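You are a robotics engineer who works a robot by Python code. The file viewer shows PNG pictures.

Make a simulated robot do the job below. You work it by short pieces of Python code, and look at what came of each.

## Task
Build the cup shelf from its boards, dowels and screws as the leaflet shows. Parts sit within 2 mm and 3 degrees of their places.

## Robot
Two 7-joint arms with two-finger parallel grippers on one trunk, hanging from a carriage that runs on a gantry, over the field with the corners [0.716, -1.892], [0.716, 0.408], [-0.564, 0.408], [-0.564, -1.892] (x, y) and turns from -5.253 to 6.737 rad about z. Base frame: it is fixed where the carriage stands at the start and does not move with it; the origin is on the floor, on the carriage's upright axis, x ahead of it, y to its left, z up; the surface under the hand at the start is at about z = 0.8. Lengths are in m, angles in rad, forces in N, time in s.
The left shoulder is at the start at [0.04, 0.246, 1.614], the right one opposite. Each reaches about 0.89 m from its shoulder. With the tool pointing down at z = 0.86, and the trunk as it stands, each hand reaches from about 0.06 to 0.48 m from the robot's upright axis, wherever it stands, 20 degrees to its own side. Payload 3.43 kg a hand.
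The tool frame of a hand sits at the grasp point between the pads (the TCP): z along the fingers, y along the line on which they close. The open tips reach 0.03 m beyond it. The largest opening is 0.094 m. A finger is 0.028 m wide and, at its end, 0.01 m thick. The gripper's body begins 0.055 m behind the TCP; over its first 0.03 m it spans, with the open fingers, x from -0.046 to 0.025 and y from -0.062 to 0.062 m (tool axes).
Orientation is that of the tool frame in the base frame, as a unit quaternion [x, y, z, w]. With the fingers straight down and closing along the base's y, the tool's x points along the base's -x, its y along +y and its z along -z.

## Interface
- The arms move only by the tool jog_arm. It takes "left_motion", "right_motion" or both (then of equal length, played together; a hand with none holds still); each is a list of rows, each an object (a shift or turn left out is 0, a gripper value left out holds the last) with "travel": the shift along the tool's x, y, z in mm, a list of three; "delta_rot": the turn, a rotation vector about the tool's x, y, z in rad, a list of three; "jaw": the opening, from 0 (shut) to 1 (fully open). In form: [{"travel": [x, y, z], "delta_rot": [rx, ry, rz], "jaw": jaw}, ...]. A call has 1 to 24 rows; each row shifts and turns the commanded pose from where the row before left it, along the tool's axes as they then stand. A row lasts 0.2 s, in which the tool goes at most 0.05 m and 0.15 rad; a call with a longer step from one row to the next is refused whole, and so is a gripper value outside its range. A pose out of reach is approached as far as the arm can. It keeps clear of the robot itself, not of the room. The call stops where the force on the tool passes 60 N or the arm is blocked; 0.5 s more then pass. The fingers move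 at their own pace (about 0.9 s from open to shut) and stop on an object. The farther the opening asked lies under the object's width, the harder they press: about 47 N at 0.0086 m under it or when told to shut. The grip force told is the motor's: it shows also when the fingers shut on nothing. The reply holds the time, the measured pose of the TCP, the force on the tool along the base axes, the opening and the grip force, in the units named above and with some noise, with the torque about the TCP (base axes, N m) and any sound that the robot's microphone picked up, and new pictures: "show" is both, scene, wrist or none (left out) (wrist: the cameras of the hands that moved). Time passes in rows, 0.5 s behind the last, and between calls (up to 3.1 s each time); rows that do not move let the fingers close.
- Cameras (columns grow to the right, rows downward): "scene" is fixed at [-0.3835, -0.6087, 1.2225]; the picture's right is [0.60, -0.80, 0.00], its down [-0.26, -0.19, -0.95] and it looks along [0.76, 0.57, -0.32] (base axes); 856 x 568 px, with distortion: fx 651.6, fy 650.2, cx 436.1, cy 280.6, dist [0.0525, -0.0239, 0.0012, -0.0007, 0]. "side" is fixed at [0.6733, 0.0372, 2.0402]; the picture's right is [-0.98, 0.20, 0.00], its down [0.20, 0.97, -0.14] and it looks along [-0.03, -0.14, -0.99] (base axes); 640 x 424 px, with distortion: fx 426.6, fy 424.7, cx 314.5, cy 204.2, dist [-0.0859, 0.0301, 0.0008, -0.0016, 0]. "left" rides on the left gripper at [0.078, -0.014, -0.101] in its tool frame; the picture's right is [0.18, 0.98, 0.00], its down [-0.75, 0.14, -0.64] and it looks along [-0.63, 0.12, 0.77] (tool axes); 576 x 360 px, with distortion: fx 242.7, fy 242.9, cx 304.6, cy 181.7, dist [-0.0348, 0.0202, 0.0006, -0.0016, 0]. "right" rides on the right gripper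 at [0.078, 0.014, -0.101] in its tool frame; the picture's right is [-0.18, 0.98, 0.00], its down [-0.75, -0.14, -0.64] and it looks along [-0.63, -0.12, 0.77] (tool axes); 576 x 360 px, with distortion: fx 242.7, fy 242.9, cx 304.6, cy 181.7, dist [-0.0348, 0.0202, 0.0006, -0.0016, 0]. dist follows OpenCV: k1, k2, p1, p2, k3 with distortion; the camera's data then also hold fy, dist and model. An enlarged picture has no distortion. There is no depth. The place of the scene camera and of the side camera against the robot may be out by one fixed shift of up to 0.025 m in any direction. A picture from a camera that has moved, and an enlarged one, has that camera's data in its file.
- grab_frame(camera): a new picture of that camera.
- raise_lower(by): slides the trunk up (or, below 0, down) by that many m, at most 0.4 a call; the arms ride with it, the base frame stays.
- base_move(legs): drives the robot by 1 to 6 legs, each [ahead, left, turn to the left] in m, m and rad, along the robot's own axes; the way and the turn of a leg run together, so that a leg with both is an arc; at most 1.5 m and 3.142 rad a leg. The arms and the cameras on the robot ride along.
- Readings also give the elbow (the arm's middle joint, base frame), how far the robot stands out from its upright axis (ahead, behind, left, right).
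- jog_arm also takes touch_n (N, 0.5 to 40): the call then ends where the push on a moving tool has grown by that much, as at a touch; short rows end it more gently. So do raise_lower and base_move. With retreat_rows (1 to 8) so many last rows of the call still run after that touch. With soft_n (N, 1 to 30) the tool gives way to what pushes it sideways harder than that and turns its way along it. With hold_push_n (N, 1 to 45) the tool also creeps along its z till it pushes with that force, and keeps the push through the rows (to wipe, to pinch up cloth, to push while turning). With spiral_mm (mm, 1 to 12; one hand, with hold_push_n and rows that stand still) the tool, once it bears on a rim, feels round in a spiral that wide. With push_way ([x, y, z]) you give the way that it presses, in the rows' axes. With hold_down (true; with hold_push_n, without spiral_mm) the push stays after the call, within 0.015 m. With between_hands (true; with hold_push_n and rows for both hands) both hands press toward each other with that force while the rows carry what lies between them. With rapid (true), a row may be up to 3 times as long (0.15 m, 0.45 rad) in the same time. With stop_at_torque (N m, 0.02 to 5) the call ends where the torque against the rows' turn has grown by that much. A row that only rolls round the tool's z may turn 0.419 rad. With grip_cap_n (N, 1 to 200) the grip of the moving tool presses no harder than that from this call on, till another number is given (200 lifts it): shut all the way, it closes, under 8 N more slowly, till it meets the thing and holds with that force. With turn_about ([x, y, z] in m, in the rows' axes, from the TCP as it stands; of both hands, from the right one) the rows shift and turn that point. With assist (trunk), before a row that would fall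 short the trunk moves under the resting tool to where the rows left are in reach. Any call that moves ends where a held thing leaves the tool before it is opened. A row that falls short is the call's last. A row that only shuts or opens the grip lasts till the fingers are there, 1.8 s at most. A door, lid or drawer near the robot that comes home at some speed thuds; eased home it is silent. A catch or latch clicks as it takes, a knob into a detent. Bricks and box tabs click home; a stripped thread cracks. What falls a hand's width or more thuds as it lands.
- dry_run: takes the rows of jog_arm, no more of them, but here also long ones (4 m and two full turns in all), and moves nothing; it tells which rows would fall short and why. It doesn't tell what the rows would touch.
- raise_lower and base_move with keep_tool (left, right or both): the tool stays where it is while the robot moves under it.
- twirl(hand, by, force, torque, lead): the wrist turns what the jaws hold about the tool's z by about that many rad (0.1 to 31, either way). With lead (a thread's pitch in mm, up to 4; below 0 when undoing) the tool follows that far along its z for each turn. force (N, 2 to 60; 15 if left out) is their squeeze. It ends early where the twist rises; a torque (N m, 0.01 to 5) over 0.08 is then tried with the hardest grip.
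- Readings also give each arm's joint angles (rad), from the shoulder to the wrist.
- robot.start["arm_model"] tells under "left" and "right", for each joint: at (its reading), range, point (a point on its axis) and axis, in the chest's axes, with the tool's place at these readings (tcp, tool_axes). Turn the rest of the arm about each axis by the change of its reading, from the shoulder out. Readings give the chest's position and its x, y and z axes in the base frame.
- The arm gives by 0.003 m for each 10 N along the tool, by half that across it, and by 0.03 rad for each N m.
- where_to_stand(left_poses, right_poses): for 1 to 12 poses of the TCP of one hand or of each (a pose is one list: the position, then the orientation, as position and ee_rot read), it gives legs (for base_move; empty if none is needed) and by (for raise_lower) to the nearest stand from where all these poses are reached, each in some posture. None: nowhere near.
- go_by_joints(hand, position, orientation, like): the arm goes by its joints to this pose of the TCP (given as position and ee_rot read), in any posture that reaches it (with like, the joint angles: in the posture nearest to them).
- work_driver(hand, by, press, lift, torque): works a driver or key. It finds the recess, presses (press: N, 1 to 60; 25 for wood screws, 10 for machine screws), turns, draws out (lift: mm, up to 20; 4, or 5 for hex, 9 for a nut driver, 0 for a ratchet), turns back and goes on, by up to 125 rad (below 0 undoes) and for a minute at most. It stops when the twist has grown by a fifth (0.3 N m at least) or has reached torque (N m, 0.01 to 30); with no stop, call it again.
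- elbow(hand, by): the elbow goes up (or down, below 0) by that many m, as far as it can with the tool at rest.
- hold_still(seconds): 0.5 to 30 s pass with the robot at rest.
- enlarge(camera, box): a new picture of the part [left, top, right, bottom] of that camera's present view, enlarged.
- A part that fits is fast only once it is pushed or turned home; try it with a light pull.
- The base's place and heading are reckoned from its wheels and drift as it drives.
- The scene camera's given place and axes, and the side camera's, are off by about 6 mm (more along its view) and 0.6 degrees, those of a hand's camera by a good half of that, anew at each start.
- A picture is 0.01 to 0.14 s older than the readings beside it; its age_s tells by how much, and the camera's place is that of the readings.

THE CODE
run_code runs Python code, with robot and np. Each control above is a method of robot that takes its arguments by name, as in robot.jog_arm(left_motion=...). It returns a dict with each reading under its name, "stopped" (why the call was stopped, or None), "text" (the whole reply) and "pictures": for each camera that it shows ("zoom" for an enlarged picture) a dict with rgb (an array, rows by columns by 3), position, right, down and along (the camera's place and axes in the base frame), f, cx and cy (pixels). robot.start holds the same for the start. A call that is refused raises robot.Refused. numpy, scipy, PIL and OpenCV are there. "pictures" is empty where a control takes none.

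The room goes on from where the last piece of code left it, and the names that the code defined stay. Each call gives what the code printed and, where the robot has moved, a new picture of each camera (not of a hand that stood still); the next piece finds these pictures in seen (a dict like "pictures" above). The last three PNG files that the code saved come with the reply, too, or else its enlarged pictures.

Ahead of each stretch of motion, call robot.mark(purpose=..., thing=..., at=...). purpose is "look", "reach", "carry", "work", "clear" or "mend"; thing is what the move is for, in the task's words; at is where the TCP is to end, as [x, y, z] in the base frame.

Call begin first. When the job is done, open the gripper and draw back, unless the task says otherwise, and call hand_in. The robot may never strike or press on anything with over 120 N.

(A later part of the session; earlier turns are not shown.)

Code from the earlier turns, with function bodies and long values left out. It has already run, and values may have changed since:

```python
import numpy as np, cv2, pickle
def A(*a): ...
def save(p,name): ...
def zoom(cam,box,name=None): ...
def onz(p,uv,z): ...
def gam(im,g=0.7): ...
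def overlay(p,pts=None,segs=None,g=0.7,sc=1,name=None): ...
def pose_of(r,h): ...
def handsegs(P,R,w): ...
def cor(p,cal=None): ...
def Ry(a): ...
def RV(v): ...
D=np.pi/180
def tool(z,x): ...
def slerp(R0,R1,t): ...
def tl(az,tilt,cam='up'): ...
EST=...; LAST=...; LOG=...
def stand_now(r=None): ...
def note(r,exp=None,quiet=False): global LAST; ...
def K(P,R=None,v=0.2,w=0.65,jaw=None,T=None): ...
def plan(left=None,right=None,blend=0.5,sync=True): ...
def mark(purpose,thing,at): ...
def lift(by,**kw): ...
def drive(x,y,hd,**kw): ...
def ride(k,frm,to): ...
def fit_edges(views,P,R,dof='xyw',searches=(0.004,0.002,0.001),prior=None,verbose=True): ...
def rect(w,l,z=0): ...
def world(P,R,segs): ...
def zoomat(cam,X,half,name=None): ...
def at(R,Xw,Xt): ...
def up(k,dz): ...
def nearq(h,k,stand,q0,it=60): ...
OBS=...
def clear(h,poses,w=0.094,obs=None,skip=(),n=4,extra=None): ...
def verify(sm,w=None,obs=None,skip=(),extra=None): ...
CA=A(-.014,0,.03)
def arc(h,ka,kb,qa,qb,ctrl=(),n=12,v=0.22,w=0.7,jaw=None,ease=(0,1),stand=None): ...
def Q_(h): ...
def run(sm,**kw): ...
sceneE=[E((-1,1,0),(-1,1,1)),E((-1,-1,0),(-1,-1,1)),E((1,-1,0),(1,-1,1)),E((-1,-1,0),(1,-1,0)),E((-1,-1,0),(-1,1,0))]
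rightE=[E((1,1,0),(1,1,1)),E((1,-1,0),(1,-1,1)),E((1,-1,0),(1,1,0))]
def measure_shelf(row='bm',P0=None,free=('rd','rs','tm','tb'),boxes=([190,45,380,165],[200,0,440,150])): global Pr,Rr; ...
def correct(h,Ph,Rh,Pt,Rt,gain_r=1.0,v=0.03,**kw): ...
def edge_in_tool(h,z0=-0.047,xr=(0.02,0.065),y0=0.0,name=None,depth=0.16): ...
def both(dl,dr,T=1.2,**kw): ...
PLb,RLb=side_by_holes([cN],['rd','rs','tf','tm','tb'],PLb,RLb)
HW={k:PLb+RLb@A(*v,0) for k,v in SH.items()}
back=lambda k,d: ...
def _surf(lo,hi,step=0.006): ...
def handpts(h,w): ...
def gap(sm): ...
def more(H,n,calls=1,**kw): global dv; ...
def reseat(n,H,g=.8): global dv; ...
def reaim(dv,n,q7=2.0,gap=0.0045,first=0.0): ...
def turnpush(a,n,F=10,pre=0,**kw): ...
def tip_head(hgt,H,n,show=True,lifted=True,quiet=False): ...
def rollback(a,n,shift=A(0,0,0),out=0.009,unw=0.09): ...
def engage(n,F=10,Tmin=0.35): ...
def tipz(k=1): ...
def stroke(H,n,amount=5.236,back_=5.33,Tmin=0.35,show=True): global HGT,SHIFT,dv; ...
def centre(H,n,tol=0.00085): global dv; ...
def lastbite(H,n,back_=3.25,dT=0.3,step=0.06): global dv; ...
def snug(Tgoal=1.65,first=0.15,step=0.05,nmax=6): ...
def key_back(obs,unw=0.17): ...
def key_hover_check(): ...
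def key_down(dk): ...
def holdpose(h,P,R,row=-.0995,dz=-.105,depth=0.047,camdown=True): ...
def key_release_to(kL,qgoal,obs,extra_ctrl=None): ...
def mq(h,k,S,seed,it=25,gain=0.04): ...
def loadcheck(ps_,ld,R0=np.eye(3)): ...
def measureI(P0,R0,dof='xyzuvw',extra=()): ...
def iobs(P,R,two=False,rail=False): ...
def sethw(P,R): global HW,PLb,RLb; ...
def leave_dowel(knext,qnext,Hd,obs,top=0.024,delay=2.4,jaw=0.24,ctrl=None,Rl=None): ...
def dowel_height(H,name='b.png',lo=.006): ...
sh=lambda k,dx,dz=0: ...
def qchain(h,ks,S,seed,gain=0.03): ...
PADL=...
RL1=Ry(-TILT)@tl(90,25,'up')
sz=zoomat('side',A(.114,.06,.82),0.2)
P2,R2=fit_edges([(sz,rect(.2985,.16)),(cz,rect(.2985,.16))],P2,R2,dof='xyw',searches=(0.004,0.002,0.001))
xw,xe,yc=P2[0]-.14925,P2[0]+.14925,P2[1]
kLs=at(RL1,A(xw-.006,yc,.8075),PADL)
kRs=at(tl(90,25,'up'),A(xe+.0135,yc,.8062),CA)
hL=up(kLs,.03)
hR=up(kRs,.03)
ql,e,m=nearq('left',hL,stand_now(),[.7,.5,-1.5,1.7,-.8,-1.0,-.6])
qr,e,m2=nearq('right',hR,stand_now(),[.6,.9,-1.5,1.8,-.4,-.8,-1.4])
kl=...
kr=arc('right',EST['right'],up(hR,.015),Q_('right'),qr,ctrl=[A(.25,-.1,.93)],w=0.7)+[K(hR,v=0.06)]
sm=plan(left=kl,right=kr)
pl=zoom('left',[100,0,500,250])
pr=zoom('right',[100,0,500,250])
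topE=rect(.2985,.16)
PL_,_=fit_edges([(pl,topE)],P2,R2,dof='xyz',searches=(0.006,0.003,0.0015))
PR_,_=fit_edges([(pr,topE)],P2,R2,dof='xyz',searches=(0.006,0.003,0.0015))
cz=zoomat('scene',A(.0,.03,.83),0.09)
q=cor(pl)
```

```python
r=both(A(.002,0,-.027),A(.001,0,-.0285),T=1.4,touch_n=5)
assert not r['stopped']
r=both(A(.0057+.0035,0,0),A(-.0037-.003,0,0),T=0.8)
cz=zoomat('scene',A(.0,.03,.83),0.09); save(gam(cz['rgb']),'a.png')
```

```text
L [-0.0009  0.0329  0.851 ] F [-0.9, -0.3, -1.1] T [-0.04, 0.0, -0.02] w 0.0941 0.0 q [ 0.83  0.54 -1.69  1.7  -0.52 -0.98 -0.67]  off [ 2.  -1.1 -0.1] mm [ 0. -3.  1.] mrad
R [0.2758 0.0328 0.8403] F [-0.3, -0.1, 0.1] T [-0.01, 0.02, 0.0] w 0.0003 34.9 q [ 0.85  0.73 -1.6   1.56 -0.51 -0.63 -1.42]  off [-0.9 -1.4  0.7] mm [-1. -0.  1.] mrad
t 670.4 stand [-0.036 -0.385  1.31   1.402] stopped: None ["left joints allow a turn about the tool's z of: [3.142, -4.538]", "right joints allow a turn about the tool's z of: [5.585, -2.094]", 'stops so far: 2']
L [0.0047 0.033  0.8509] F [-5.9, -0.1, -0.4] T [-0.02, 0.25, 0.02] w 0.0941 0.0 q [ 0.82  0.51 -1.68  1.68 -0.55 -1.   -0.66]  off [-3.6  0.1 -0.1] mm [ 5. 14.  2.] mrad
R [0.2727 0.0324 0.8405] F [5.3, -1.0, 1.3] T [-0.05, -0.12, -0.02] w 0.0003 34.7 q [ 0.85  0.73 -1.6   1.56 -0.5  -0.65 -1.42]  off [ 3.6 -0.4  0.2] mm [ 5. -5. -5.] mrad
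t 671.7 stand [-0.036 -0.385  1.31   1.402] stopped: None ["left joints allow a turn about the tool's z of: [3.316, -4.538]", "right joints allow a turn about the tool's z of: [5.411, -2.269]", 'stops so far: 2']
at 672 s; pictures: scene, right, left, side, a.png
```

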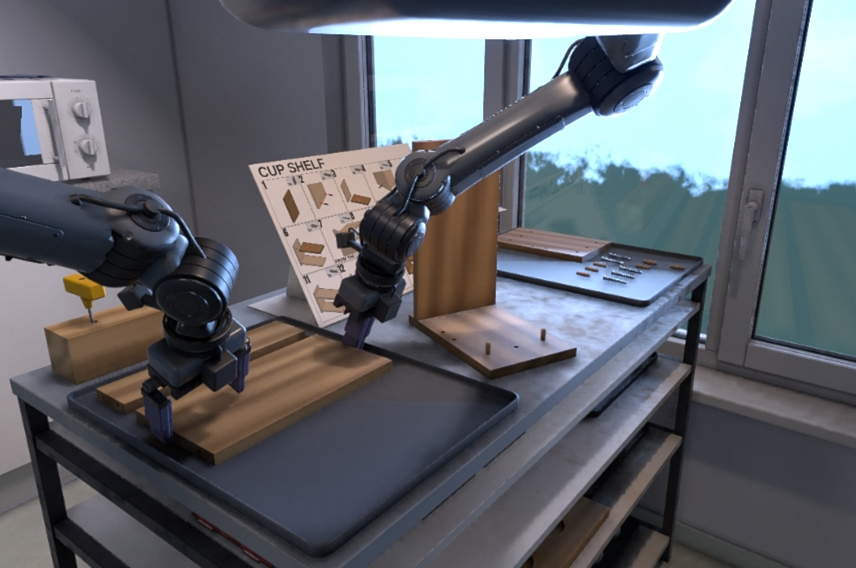

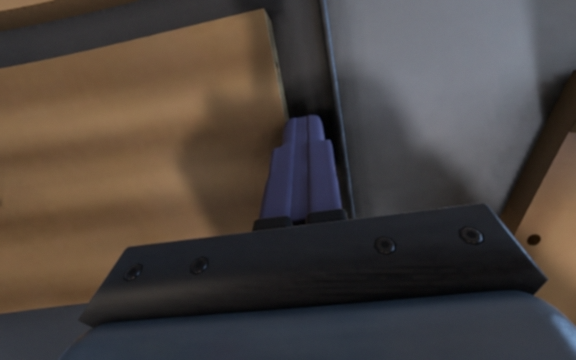

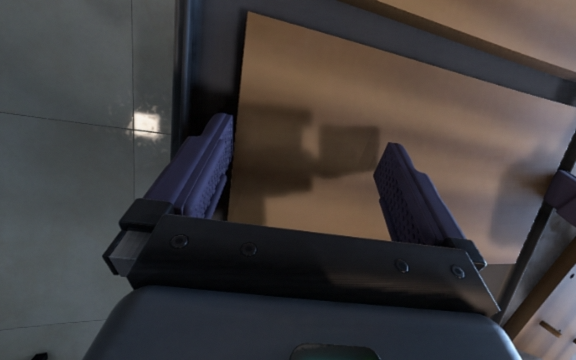

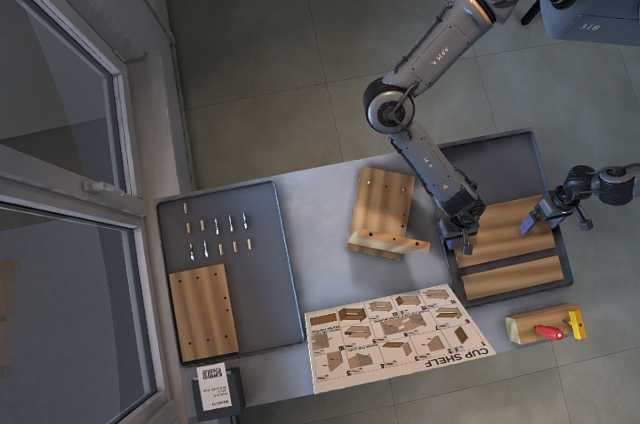

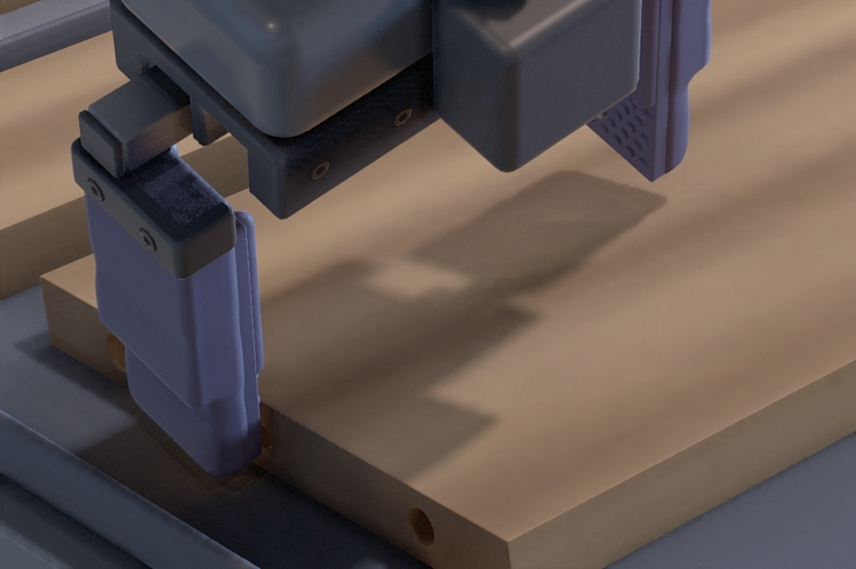

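```python
PL,PR=EST['left'][0],EST['right'][0]
mark('carry','upper shelf',PL+A(-.122,0,.018))
kl=[K(PL+A(.0045,0,0),None,T=.4),K(PL+A(.0045,0,.0185),None,T=.7),K(PL+A(.0045-.127,0,.021),None,T=1.8),K(PL+A(.0045-.127,0,.0165),None,T=.3)]
kr=[K(PR+A(-.0045,0,0),None,T=.4),K(PR+A(-.0045,0,.001),None,T=.7),K(PR+A(-.0045-.127,0,.001),None,T=1.8),K(PR+A(-.0045-.127,0,.001),None,T=.3)]
sm=plan(left=kl,right=kr,blend=0.2); verify(sm,skip=('shelf2','tray1'))
r=run(sm)
cz=zoomat('scene',A(-.03,.03,.83),0.2); sz=zoomat('side',A(-.0,.03,.83),0.2)
P3=A(P2[0]-.127,P2[1],.8278); R3=Ry(3.1*D)
P3,R3=fit_edges([(sz,rect(.2985,.16)),(cz,rect(.2985,.16)+[(A(-.14925,-.08,-.016),A(.14925,-.08,-.016))])],P3,R3,dof='xyzvw',searches=(0.006,0.003,0.0015))
overlay(cor(cz),segs=world(P3,R3,rect(.2985,.16)),name='a.png')
```

```text
left 17 rows; margin 0.57 at 14 q end [ 0.87  0.87 -1.81  1.93 -0.34 -0.92 -0.81] elbow z min 1.19
     [(0.0076, 'tips', 'table', 0), (0.0333, 'fingers', 'table', 0), (0.0765, 'body', 'table', 0), (0.0811, 'tips', 'rail', 1)]
right 17 rows; margin 0.68 at 16 q end [ 0.8   0.48 -1.58  1.55 -0.59 -0.87 -1.28] elbow z min 1.18
     [(0.0078, 'tips', 'table', 0), (0.035, 'fingers', 'table', 0), (0.0707, 'body', 'table', 0), (0.0816, 'tips', 'rail', 0)]
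L [-0.1193  0.034   0.8679] F [-8.4, -1.6, 7.8] T [-0.01, 0.67, 0.08] w 0.0941 0.4 q [ 0.87  0.87 -1.81  1.92 -0.35 -0.92 -0.8 ]  off [-1.5  1.   0.5] mm [ 2. 11.  1.] mrad
R [0.1452 0.0328 0.8394] F [13.5, 0.3, 1.0] T [0.04, -0.28, -0.05] w 0.0003 35.5 q [ 0.8   0.48 -1.58  1.54 -0.58 -0.88 -1.29]  off [ 4.   0.4 -2.1] mm [ -2. -12.  -4.] mrad
t 675.2 stand [-0.036 -0.387  1.31   1.403] stopped: None ["left joints allow a turn about the tool's z of: [2.793, -5.934]", "right joints allow a turn about the tool's z of: [4.189, -2.618]", 'stops so far: 2']
fit [-0.0114  0.0345  0.8281] rpy [-0.    3.27 -0.02] n 237 inl 0.85 med px 0.39
at 675 s; pictures: scene, right, left, side, a.png
```

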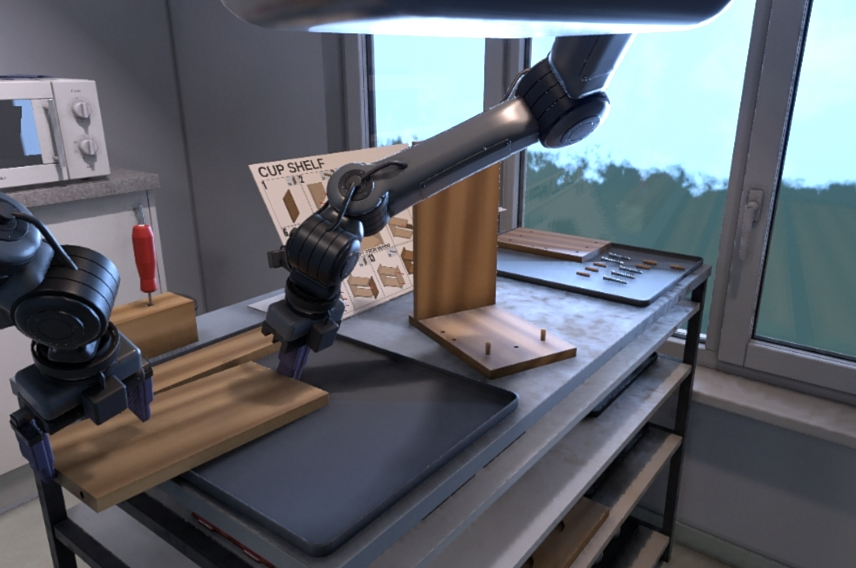

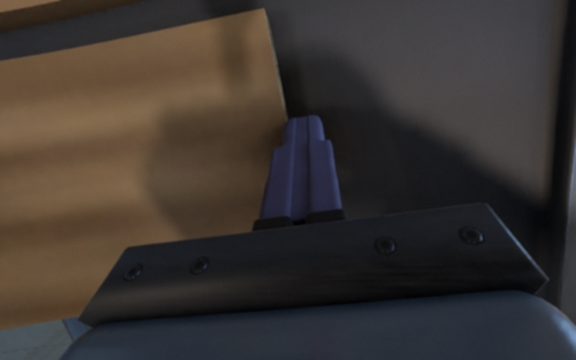

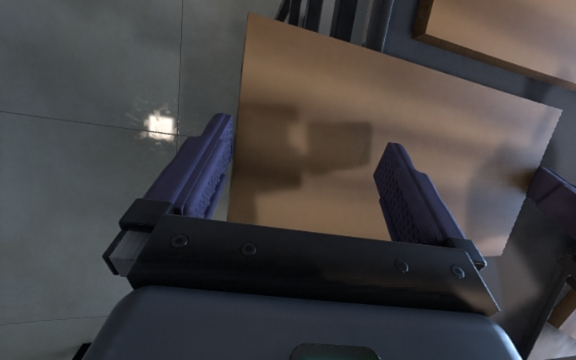

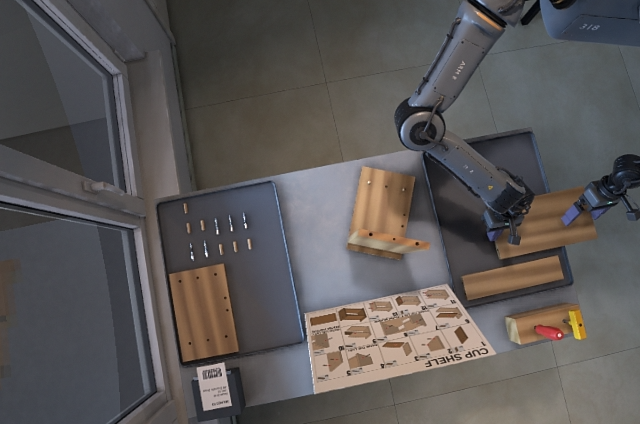

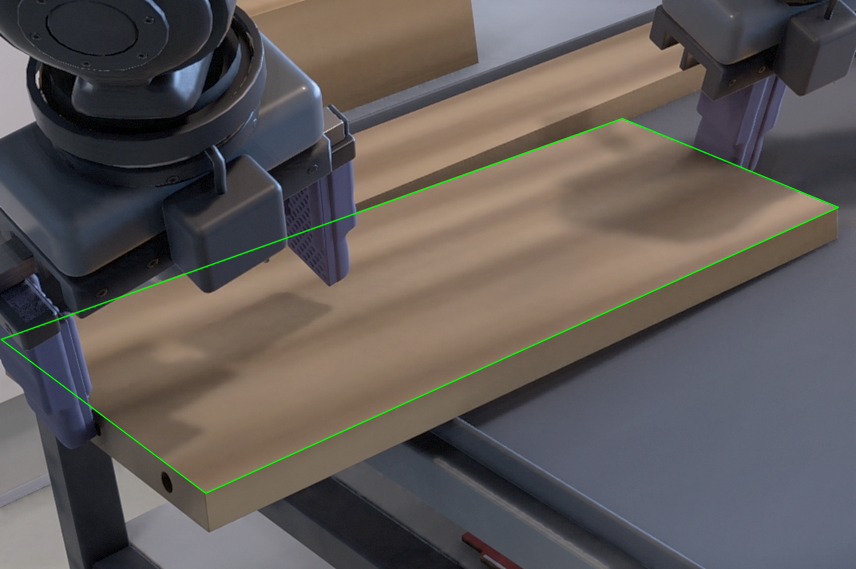

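```python
Lm,Rm=EST['left'],EST['right']
EST['left']=(Lm[0]+A(.0051,0,-.002),RV(A(-.007,-.025,-.003))@Lm[1]); EST['right']=(Rm[0]+A(-.0076,0,.001),RV(A(-.003,.017,.009))@Rm[1])
R3=Ry(3.15*D); E3=P3+R3@A(-.14925,0,-.008)+A(.0004,-.0005,.001); print(E3,Lm[1].T@(E3-Lm[0]))
Rg=tool(R3[:,0],A(0,1,0)); kg=at(Rg,E3,A(0,0,-.041))
ob2={'shelf2':(P3-R3[:,2]*.008,R3,A(.14925,.08,.008))}
R0=EST['left'][1]
kl=[K((Lm[0]+A(-.008,0,.002),R0),T=.4)]
for u,et in ((.25,A(-.008,-.026,.026)),(.5,A(-.004,-.014,.024)),(.75,A(0,-.005,.02)),(1,A(0,0,.012))): kl.append(K(at(slerp(R0,Rg,u),E3,et),v=0.1,w=0.6,jaw=1.0 if u<.9 else 0.5))
kl+=[K(back(kg,.01),v=0.08,jaw=0.42),K(kg,v=0.04)]
kwr=(A(.22,-.16,.93),tl(110,30,'up'))
kr=[K((Rm[0]+A(.008,0,.002),EST['right'][1]),T=.4),K(Rm[0]+A(.02,-.01,.05),None,v=0.1),K(kwr,v=0.15,w=0.5)]
sm=plan(left=kl,right=kr,sync=False); verify(sm,obs={**ob2,**iobs(PLb,RLb)},skip=('tray1',))
ps,jw=sm['left']
for i in range(len(ps)): print(i,jw[i],clear('left',[ps[i]],.094 if i<len(ps)-7 else .04,ob2,n=1))
```

```text
[-0.1604  0.034   0.8293] [-0.0128 -0.0477  0.0274]
left 20 rows; margin 0.47 at 15 q end [ 0.42  0.65 -1.58  0.89  0.52  1.12 -0.65] elbow z min 1.14
     [(-0.0055, 'tips', 'shelf2', 0), (0.0137, 'body', 'shelf2', 19), (0.0145, 'fingers', 'shelf2', 0), (0.0211, 'tips', 'table', 19)]
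right 20 rows; margin 0.24 at 13 q end [ 0.75  1.17 -1.83  2.27 -0.05 -0.79 -1.96] elbow z min 1.18
     [(-0.0074, 'tips', 'shelf2', 0), (0.0079, 'tips', 'table', 0), (0.014, 'fingers', 'shelf2', 0), (0.0351, 'fingers', 'table', 0)]
0 None [(-0.0056, 'tips', 'shelf2', 0)]
1 None [(-0.0025, 'tips', 'shelf2', 0)]
2 None [(0.0028, 'tips', 'shelf2', 0)]
3 1.0 [(0.0075, 'tips', 'shelf2', 0)]
4 1.0 [(0.0111, 'tips', 'shelf2', 0)]
5 1.0 [(0.0149, 'tips', 'shelf2', 0)]
6 1.0 [(0.0182, 'tips', 'shelf2', 0)]
7 1.0 [(0.021, 'tips', 'shelf2', 0)]
8 1.0 [(0.0237, 'tips', 'shelf2', 0)]
9 1.0 [(0.0265, 'tips', 'shelf2', 0)]
10 1.0 [(0.0295, 'tips', 'shelf2', 0)]
11 1.0 [(0.0318, 'tips', 'shelf2', 0)]
12 0.5 [(0.0339, 'tips', 'shelf2', 0)]
13 0.5 [(0.0088, 'tips', 'shelf2', 0)]
14 0.5 [(0.0101, 'tips', 'shelf2', 0)]
15 0.42 [(0.011, 'fingers', 'shelf2', 0)]
16 0.42 [(0.011, 'fingers', 'shelf2', 0)]
17 None [(0.011, 'fingers', 'shelf2', 0)]
18 None [(0.011, 'fingers', 'shelf2', 0)]
19 None [(0.011, 'fingers', 'shelf2', 0)]
at 675 s; pictures: none, as the robot has not moved
```

```python
mark('reach','upper shelf',kg[0]); r=run(sm)
cz=zoomat('scene',A(-.05,.03,.83),0.2); sz=zoomat('side',A(-.0,.03,.83),0.2)
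P3,R3=fit_edges([(sz,rect(.2985,.16)),(cz,rect(.2985,.16)+[(A(-.14925,-.08,-.016),A(.14925,-.08,-.016))])],P3,R3,dof='xyzvw',searches=(0.004,0.002,0.0015))
overlay(cor(cz),segs=world(P3,R3,rect(.2985,.16))+handsegs(*EST['left'],LAST['left_grip_width']),name='a.png')
P,R=EST['left']; E3=P3+R3@A(-.14925,0,-.008); print('end in tool',R.T@(E3-P)*1e3)
Pe,im=edge_in_tool('left',z0=-.041,name='b.png')
```

```text
L [-0.1219  0.0341  0.8278] F [-0.2, 0.6, 0.8] T [-0.01, -0.03, -0.03] w 0.0399 0.1 q [ 0.42  0.66 -1.57  0.92  0.5   1.11 -0.68]  off [-2.4  0.1  0.8] mm [6. 5. 2.] mrad
R [ 0.2194 -0.1608  0.9306] F [0.6, -0.9, 0.0] T [0.02, 0.02, -0.02] w 0.0003 35.7 q [ 0.75  1.18 -1.85  2.28 -0.02 -0.8  -1.98]  off [-0.6 -0.8  0.6] mm [ 7. -4. -5.] mrad
t 679.6 stand [-0.035 -0.387  1.31   1.402] stopped: None ["left joints allow a turn about the tool's z of: [3.142, -5.236]", "right joints allow a turn about the tool's z of: [5.061, -1.047]", 'stops so far: 2']
fit [-0.0119  0.0342  0.8281] rpy [-0.    3.47 -0.18] n 256 inl 0.91 med px 0.4
end in tool [  0.6144  -1.0586 -39.4815]
left edge in tool mm [  0.      -0.3813 -37.8829]
at 680 s; pictures: scene, right, left, side, a.png, b.png
```

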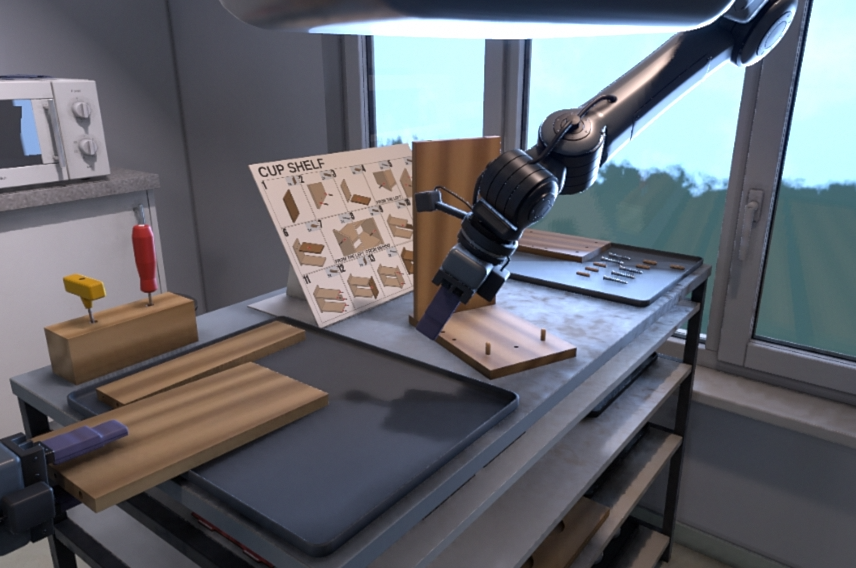

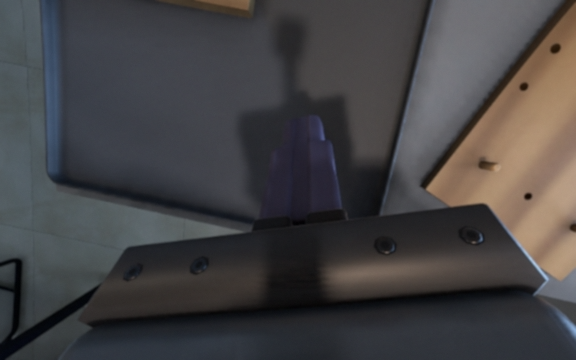

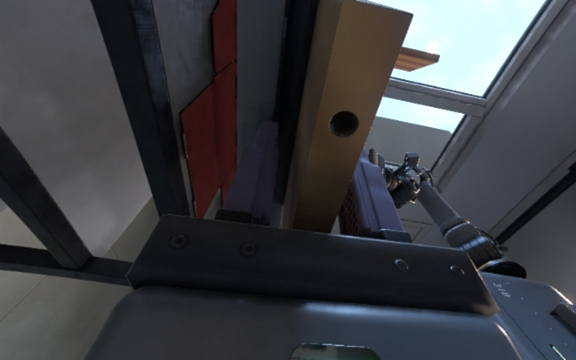

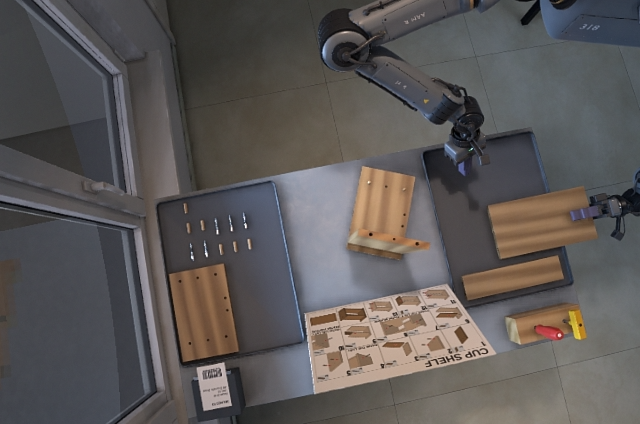

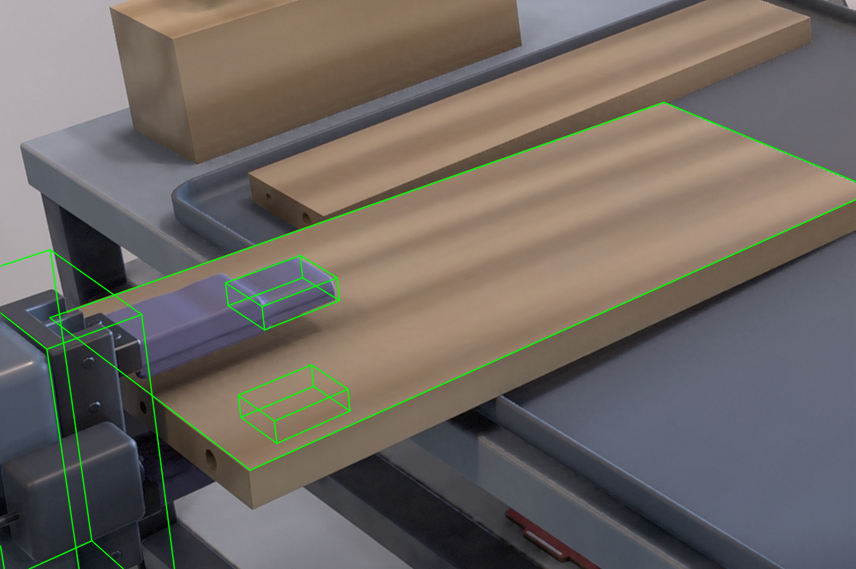

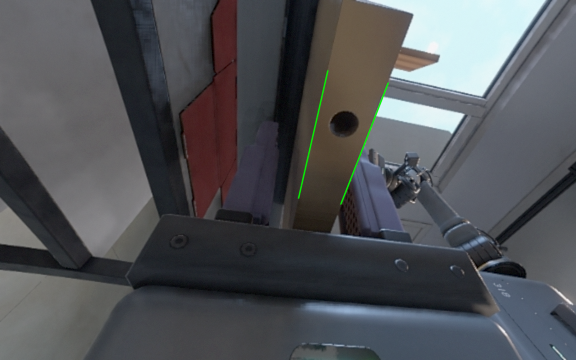

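```python
r=note(robot.jog_arm(left_motion=[{'travel':[0,-0.7,3.0],'jaw':0.0},{},{},{},{}]))
assert 0.019<r['left_grip_width']<0.022
B2=(.315,-.535,67*D,1.468)
kB=(HW['tm']+A(0,0,.2565+.045),tl(-22.85,0,'up'))
mark('carry','upper shelf',HW['tm']+A(0,0,.2565))
r=lift(0.066)
OBS.pop('shelf2',None)
kA=ride(kB,B2,stand_now()); print(kA[0])
ql,e,m=nearq('left',kA,stand_now(),[1.58,.26,-2.03,1.85,-1.13,-.11,-1.54]); print(ql,m)
def shelfload(z0=-.042,w=.16): return _surf(A(-w/2,-.008,z0),A(w/2,.008,z0+.2985),.02)
P0=EST['left'][0]
kl=arc('left',EST['left'],kA,Q_('left'),ql,ctrl=[P0+A(0,0,.15),kA[0]+A(-.09,0,.01)],w=0.6,v=0.15,ease=(0.08,1))
sm=plan(left=kl); verify(sm,extra={'left':shelfload()},obs=iobs(PLb,RLb)); print(gap(sm))
from scipy.spatial import cKDTree
tr=cKDTree(np.vstack(list(handpts('right',0).values()))@EST['right'][1].T+EST['right'][0]); print('board to right hand',min(tr.query(shelfload()@R.T+P)[0].min() for P,R in sm['left'][0]))
```

```text
L [-0.1175  0.0341  0.8277] F [0.6, -1.1, 3.2] T [-0.03, 0.13, 0.0] w 0.0202 47.6 q [ 0.43  0.66 -1.57  0.91  0.49  1.1  -0.68] 
R [ 0.2196 -0.1608  0.9306] F [-0.6, -0.2, 0.5] T [-0.01, 0.0, 0.01] w 0.0003 35.0 q [ 0.75  1.18 -1.85  2.28 -0.02 -0.8  -1.98] 
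t 680.6 stand [-0.035 -0.387  1.31   1.402] stopped: None ["left joints allow a turn about the tool's z of: [2.967, -5.236]", 'stops so far: 2']
L [-0.1185  0.0342  0.8927] F [0.4, -0.5, -6.5] T [0.01, 0.56, 0.02] w 0.0202 47.3 q [ 0.43  0.66 -1.58  0.92  0.49  1.1  -0.68]  off [-1.   0.1 -1. ] mm [1. 9. 1.] mrad
R [ 0.2198 -0.1628  0.9986] F [0.0, -0.7, 0.8] T [0.06, 0.0, -0.02] w 0.0003 35.6 q [ 0.76  1.18 -1.86  2.28 -0.02 -0.8  -1.98]  off [ 0.2 -2.   2. ] mm [-0.  3.  1.] mrad
t 682.0 stand [-0.036 -0.386  1.31   1.467] stopped: None ['stops so far: 2']
[ 0.0165 -0.0018  1.1159]
[ 1.7245  0.2607 -2.0276  1.9371 -1.1297 -0.0055 -1.4983] 0.33640373510856136
left 24 rows; margin 0.24 at 15 q end [ 1.95  0.11 -2.3   1.97 -0.81  0.11 -1.38] elbow z min 1.21
     [(0.0343, 'load', 'tray1', 19), (0.0538, 'load', 'table', 19), (0.0617, 'load', 'rail', 0), (0.0621, 'tips', 'tray1', 0)]
(0.154, 23)
board to right hand 0.07590988894664542
at 682 s; pictures: scene, right, left, side
```

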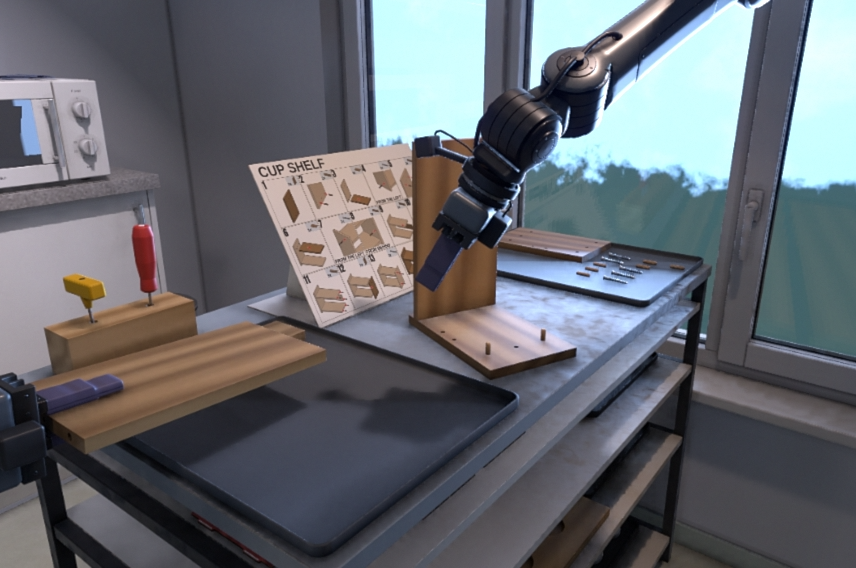

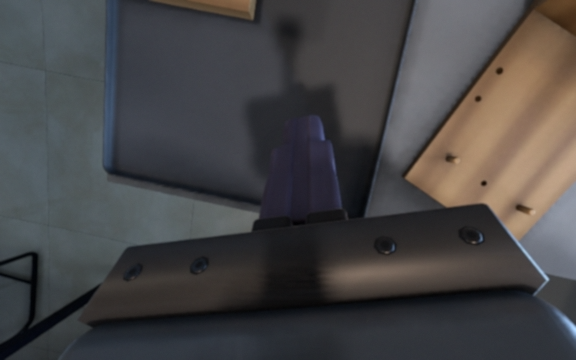

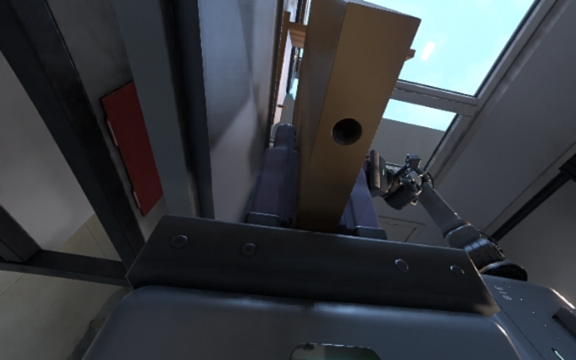

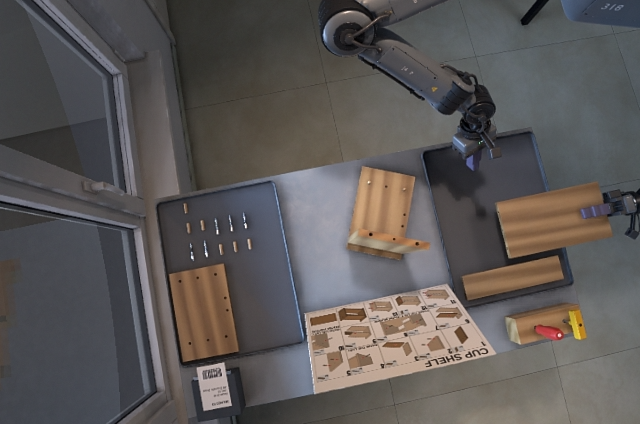

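```python
r=run(sm)
print(sceneE); print(rightE)
for L in LOG:
    if 118<L['time']<153:
        P,R=pose_of(L,'right'); Pl,Rl=pose_of(L,'left'); print(L['time'],'R',P,np.round(R[:,2],2),np.round(R[:,0],2),L['right_grip_width'],L['right_wrist_force'],'L',Pl,L['left_wrist_force'],(L['stopped'] or '')[:30])
```

```text
L [ 0.0148 -0.0021  1.1184] F [0.2, -0.2, -5.3] T [0.0, 0.01, -0.02] w 0.0202 47.1 q [ 1.89  0.18 -2.22  1.97 -0.9   0.08 -1.42]  off [-1.7 -0.3  2.5] mm [ -7. -11.  -3.] mrad
R [ 0.2198 -0.1627  0.9988] F [-0.2, -0.8, 0.4] T [0.04, -0.01, 0.0] w 0.0003 35.1 q [ 0.76  1.18 -1.86  2.29 -0.02 -0.8  -1.98]  off [0.1 0.3 0.4] mm [0. 0. 0.] mrad
t 687.3 stand [-0.036 -0.386  1.31   1.467] stopped: None ["left joints allow a turn about the tool's z of: [1.745, -4.538]", 'stops so far: 2']
[(array([-0.08 ,  0.008,  0.   ]), array([-0.08  ,  0.008 ,  0.2985])), (array([-0.08 , -0.008,  0.   ]), array([-0.08  , -0.008 ,  0.2985])), (array([ 0.08 , -0.008,  0.   ]), array([ 0.08  , -0.008 ,  0.2985])), (array([-0.08 , -0.008,  0.   ]), array([ 0.08 , -0.008,  0.   ])), (array([-0.08 , -0.008,  0.   ]), array([-0.08 ,  0.008,  0.   ]))]
[(array([0.08 , 0.008, 0.   ]), array([0.08  , 0.008 , 0.2985])), (array([ 0.08 , -0.008,  0.   ]), array([ 0.08  , -0.008 ,  0.2985])), (array([ 0.08 , -0.008,  0.   ]), array([0.08 , 0.008, 0.   ]))]
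119.7 R [ 0.2278 -0.0785  0.8942] [-0.97  0.   -0.26] [-0.26  0.    0.97] 0.0942 [-0.1, -0.1, -0.5] L [-0.1043 -0.1428  0.8256] [0.1, 0.3, 0.1] 
120.6 R [ 0.2278 -0.0786  0.8941] [-0.97  0.   -0.26] [-0.26  0.    0.97] 0.0942 [-0.2, 0.5, 0.2] L [-0.1044 -0.1428  0.8256] [2.0, -1.2, -0.1] 
122.0 R [ 0.2285 -0.0779  0.9586] [-0.97 -0.   -0.26] [-0.26  0.    0.97] 0.0942 [-0.5, 0.2, -0.4] L [-0.1029 -0.1447  0.8905] [0.2, 0.0, -5.2] 
125.1 R [ 0.2254 -0.0786  0.9593] [-0.97 -0.   -0.26] [-0.26  0.    0.97] 0.0942 [0.0, 0.3, -0.1] L [-0.0597 -0.1166  1.0883] [-1.3, -0.3, -6.2] 
128.1 R [ 0.2256 -0.0784  0.9594] [-0.97  0.   -0.26] [-0.26  0.    0.97] 0.0942 [0.0, -0.6, 0.1] L [-0.0209 -0.0635  1.1097] [-0.5, 0.6, -4.8] 
131.2 R [ 0.6993 -0.0969  0.9597] [-0.97  0.   -0.26] [-0.26  0.    0.97] 0.0942 [0.3, 0.1, 0.3] L [ 0.4513 -0.0822  1.1104] [0.4, -0.6, -5.2] 
132.7 R [ 0.6995 -0.0968  0.9597] [-0.97  0.   -0.26] [-0.26  0.    0.97] 0.0942 [-0.9, 0.2, 0.3] L [ 0.4541 -0.0818  1.094 ] [-0.4, 0.9, -5.7] 
135.7 R [ 0.6996 -0.0968  0.9599] [-0.97  0.   -0.26] [-0.26  0.    0.97] 0.0942 [-0.4, 0.0, -0.9] L [ 0.4534 -0.0813  1.0844] [0.8, -0.6, -5.2] stopped in row 13 (left hand):
138.8 R [ 0.6987 -0.0957  0.9597] [-0.97  0.   -0.26] [-0.26  0.    0.97] 0.0942 [0.6, 0.7, 0.4] L [ 0.4558 -0.0812  1.0806] [-2.8, -5.3, 34.5] 
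140.0 R [ 0.6987 -0.0952  0.9598] [-0.97 -0.   -0.26] [-0.26 -0.    0.97] 0.0942 [-0.4, 0.4, 0.3] L [ 0.4537 -0.0806  1.0788] [-2.6, -5.9, 46.4] 
140.5 R [ 0.6987 -0.0952  0.9599] [-0.97 -0.   -0.26] [-0.26 -0.    0.97] 0.0942 [-0.2, -0.3, -0.1] L [ 0.4543 -0.0815  1.0777] [-1.3, -4.5, 44.6] 
144.1 R [ 0.4868 -0.0822  0.9139] [-1.    0.01 -0.01] [-0.01 -0.    1.  ] 0.042 [-0.2, 0.6, -0.5] L [ 0.4543 -0.0816  1.0774] [-2.3, -5.3, 43.6] 
145.8 R [ 0.4872 -0.082   0.914 ] [-1.    0.01  0.  ] [ 0. -0.  1.] 0.0201 [0.3, -1.3, 0.7] L [ 0.4544 -0.082   1.0773] [-1.7, -2.4, 41.8] 
147.4 R [ 0.488  -0.0818  0.9074] [-1.    0.01  0.  ] [ 0. -0.  1.] 0.0201 [7.4, -9.4, 26.4] L [ 0.4546 -0.0812  1.0719] [-2.9, -2.0, 45.4] 
148.6 R [ 0.4876 -0.0812  0.9085] [-1.    0.01  0.  ] [0. 0. 1.] 0.0201 [8.0, -11.1, 41.3] L [ 0.4541 -0.0815  1.0692] [-2.6, -1.8, 45.4] 
149.2 R [ 0.4876 -0.0812  0.9085] [-1.    0.01  0.  ] [ 0. -0.  1.] 0.0201 [7.2, -10.9, 40.4] L [ 0.4541 -0.0815  1.0691] [-2.4, -2.0, 45.2] 
150.2 R [ 0.4874 -0.0811  0.9084] [-1.    0.01  0.  ] [0. 0. 1.] 0.0201 [0.5, -1.3, 27.9] L [ 0.4547 -0.0807  1.0682] [3.5, -4.7, 45.4] 
151.2 R [ 0.4871 -0.0812  0.9082] [-1.    0.01 -0.  ] [-0. -0.  1.] 0.0202 [4.4, -7.6, 44.9] L [ 0.4533 -0.0822  1.0663] [5.3, -3.2, 43.9] 
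152.4 R [ 0.4871 -0.0813  0.9081] [-1.    0.   -0.01] [-0.01 -0.    1.  ] 0.0203 [-0.7, 2.3, 3.3] L [ 0.4532 -0.0825  1.0663] [0.4, -2.9, 10.5]
at 687 s; pictures: scene, left, side
```

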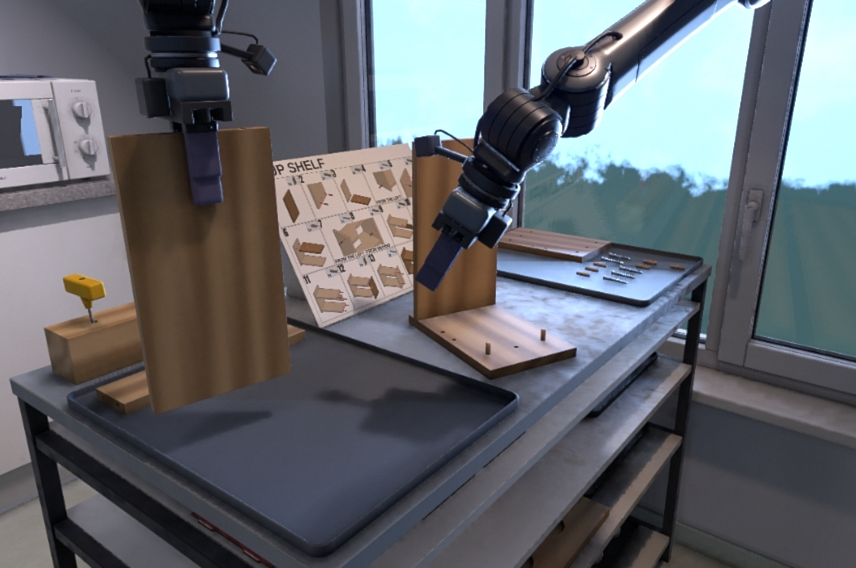

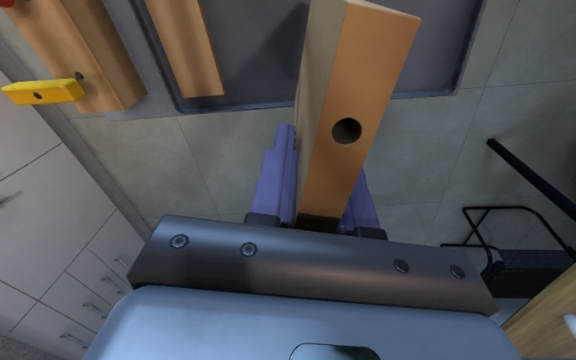

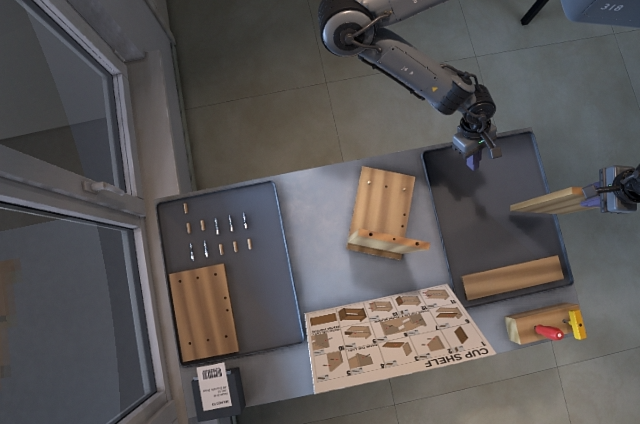

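```python
r=drive(B2[0],B2[1],67)
kv=(HW['tm']+RLb@A(.225,-.012,.14),RLb@tl(180,75,'up'))
qr,e,m=nearq('right',kv,stand_now(),[.6,.6,-1.7,1.2,.1,.9,-2.4]); print(qr,m)
sm=plan(right=arc('right',EST['right'],kv,Q_('right'),qr,ctrl=[(EST['right'][0]+kv[0])/2+A(.03,-.02,0)],jaw=0.6,w=0.7)); verify(sm,obs=iobs(PLb,RLb,two=True)); print(gap(sm))
r=run(sm)
print(EST['left'][0]-kB[0])
Ph,Rh=measure_shelf('tm',boxes=([170,35,400,180],[200,0,440,150]))
```

```text
leg [-0.027 -0.38  -0.141]
L [ 0.4229 -0.1627  1.1178] F [-0.1, 0.1, -4.7] T [0.0, 0.04, 0.05] w 0.0202 47.6 q [ 1.89  0.17 -2.22  1.97 -0.91  0.08 -1.42] 
R [ 0.6025 -0.3494  0.9966] F [0.4, -0.1, -0.2] T [-0.01, -0.03, 0.0] w 0.0003 35.1 q [ 0.76  1.18 -1.86  2.29 -0.02 -0.8  -1.98] 
t 690.0 stand [ 0.318 -0.535  1.167  1.468] stopped: None ['stops so far: 2']
[ 0.7738  0.8879 -1.7935  1.3696 -0.0219  0.8885 -2.546 ] 0.4559419543823191
right 12 rows; margin 0.24 at 0 q end [ 0.8   0.88 -1.85  1.37  0.04  0.89 -2.5 ] elbow z min 1.3
     [(0.1124, 'tips', 'shelfT', 11), (0.1195, 'body', 'rimS', 11), (0.1195, 'body', 'rimW', 11), (0.1244, 'body', 'table', 11)]
(0.158, 0)
L [ 0.4231 -0.1628  1.1178] F [0.2, 0.5, -5.4] T [-0.01, -0.01, -0.02] w 0.0202 46.9 q [ 1.89  0.17 -2.22  1.97 -0.91  0.08 -1.42]  off [ 0.4 -0.3  0. ] mm [0. 0. 0.] mrad
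R [ 0.6229 -0.2602  0.955 ] F [0.8, 0.0, 0.9] T [-0.01, 0.04, -0.03] w 0.0564 0.0 q [ 0.79  0.88 -1.83  1.37  0.02  0.89 -2.52]  off [-0.5 -0.4  0.1] mm [ 4.  0. -3.] mrad
t 692.8 stand [ 0.319 -0.536  1.167  1.468] stopped: None ["right joints allow a turn about the tool's z of: [6.283, -1.047]", 'stops so far: 2']
[ 0.0026 -0.0013  0.0013]
fit [ 0.4497 -0.0897  0.8158] rpy [  0.     0.   -22.95] n 66 inl 0.98 med px 0.07
fit [ 0.4223 -0.1616  0.8623] rpy [ -0.12   0.07 -22.8 ] n 332 inl 0.95 med px 0.2
shelf - holes mm [ 1.8366 -0.0773 47.2896] deg [-0.0825  0.1088  0.0539]
at 693 s; pictures: scene, right, left, side, a.png, b.png
```

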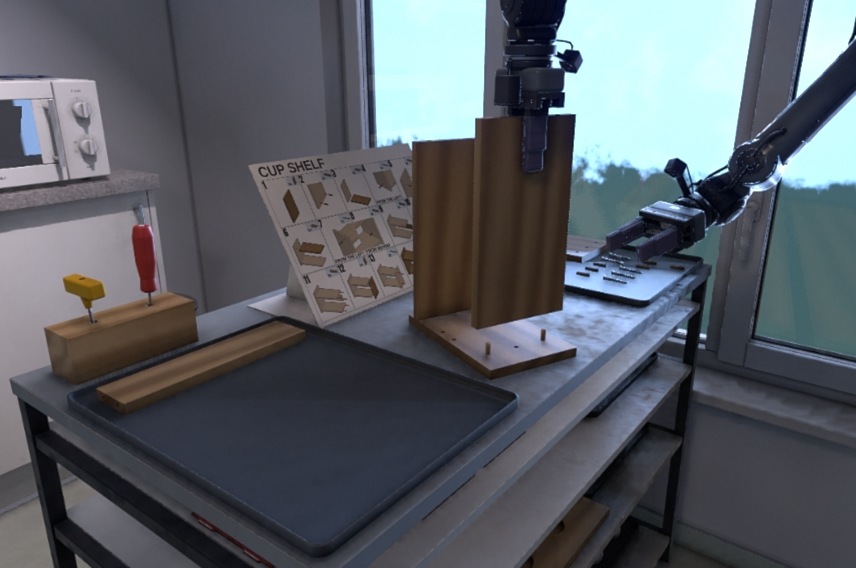

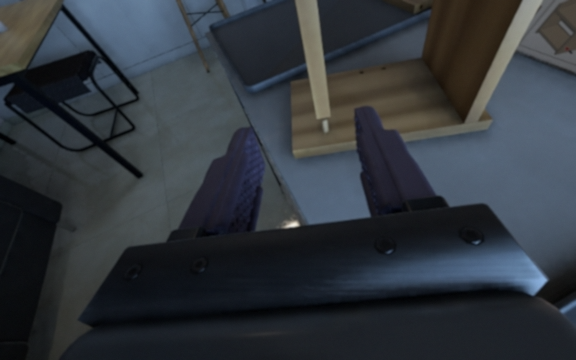

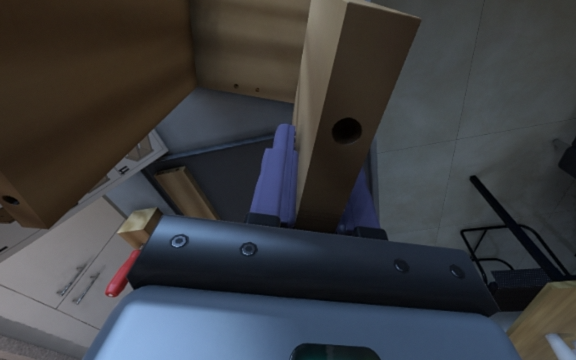

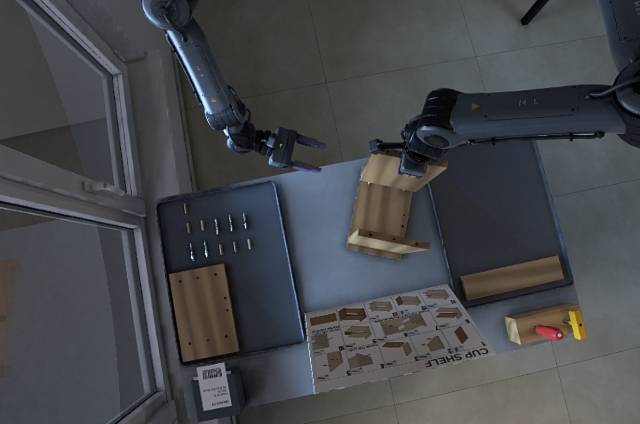

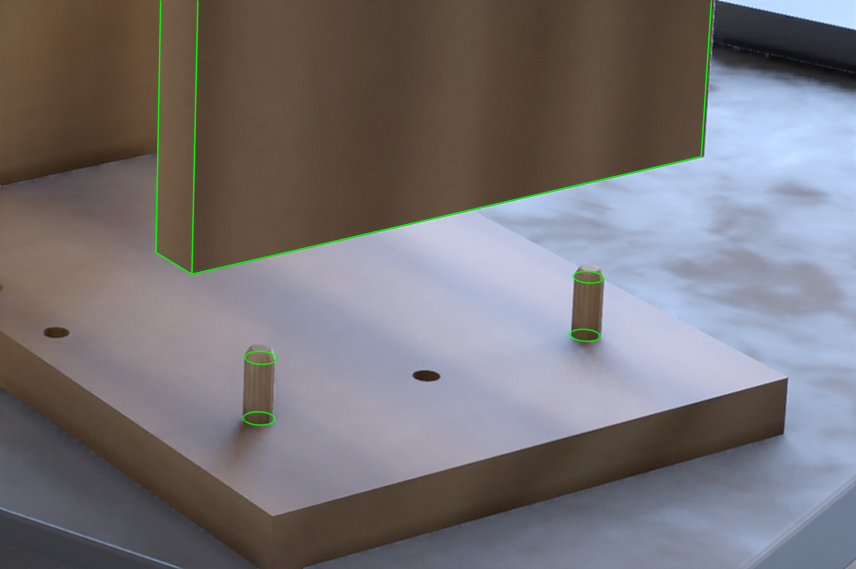

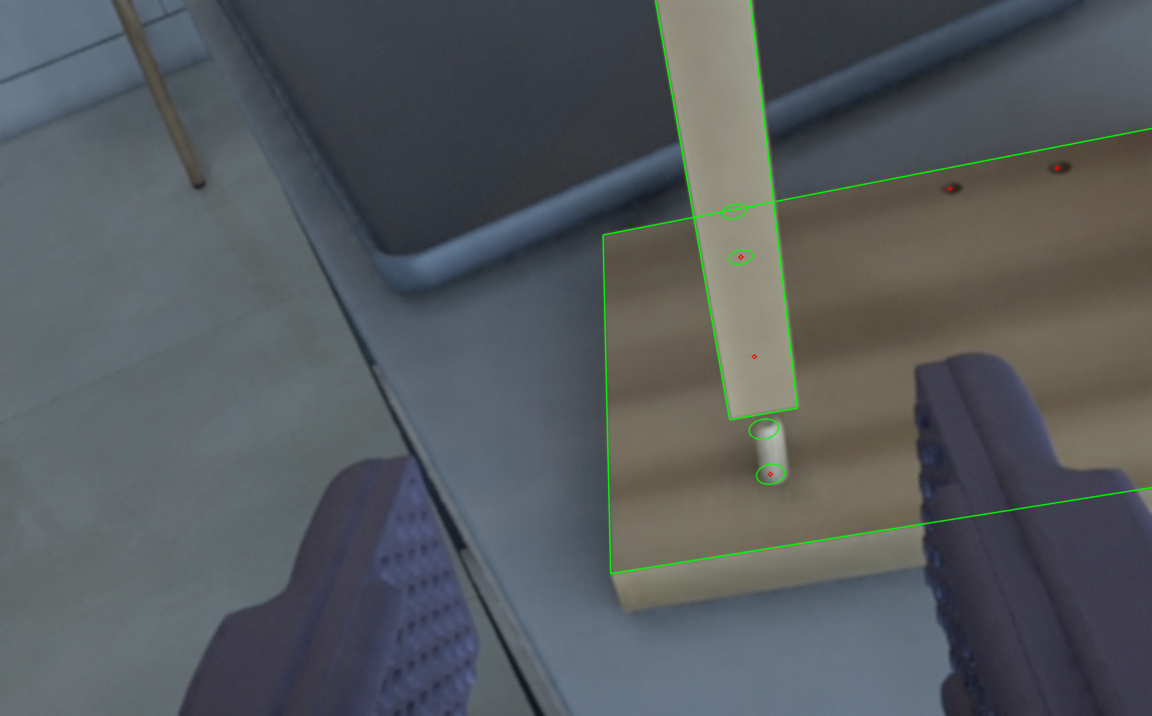

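```python
TG=HW['tm']+RLb@A(0,.0005,0)
r=correct('left',Ph,Rh,TG+A(0,0,.0235),RLb,gain_r=0.6)
Ph,Rh=measure_shelf('tm',boxes=([170,35,400,180],[200,0,440,150]))
```

```text
L [ 0.4192 -0.1627  1.0947] F [-0.2, -0.2, -4.7] T [-0.02, -0.02, 0.01] w 0.0202 46.8 q [ 1.84  0.16 -2.25  1.94 -0.88  0.04 -1.44]  off [-2.  -0.2  0.7] mm [-1.  1.  1.] mrad
R [ 0.6227 -0.2604  0.955 ] F [-0.3, 0.1, -0.3] T [-0.01, -0.01, 0.02] w 0.0564 0.0 q [ 0.79  0.89 -1.83  1.37  0.02  0.88 -2.52]  off [-0.4 -0.4 -0. ] mm [ 0. -4. -3.] mrad
t 694.3 stand [ 0.318 -0.536  1.167  1.468] stopped: None ["left joints allow a turn about the tool's z of: [1.745, -4.538]", 'stops so far: 2']
fit [ 0.4496 -0.0898  0.816 ] rpy [  0.     0.   -22.95] n 64 inl 0.98 med px 0.09
fit [ 0.4204 -0.162   0.8384] rpy [ -0.12   0.05 -22.84] n 349 inl 0.97 med px 0.22
shelf - holes mm [-0.0898 -0.384  23.4352] deg [-0.095   0.091   0.0093]
at 694 s; pictures: scene, left, side, a.png, b.png
```

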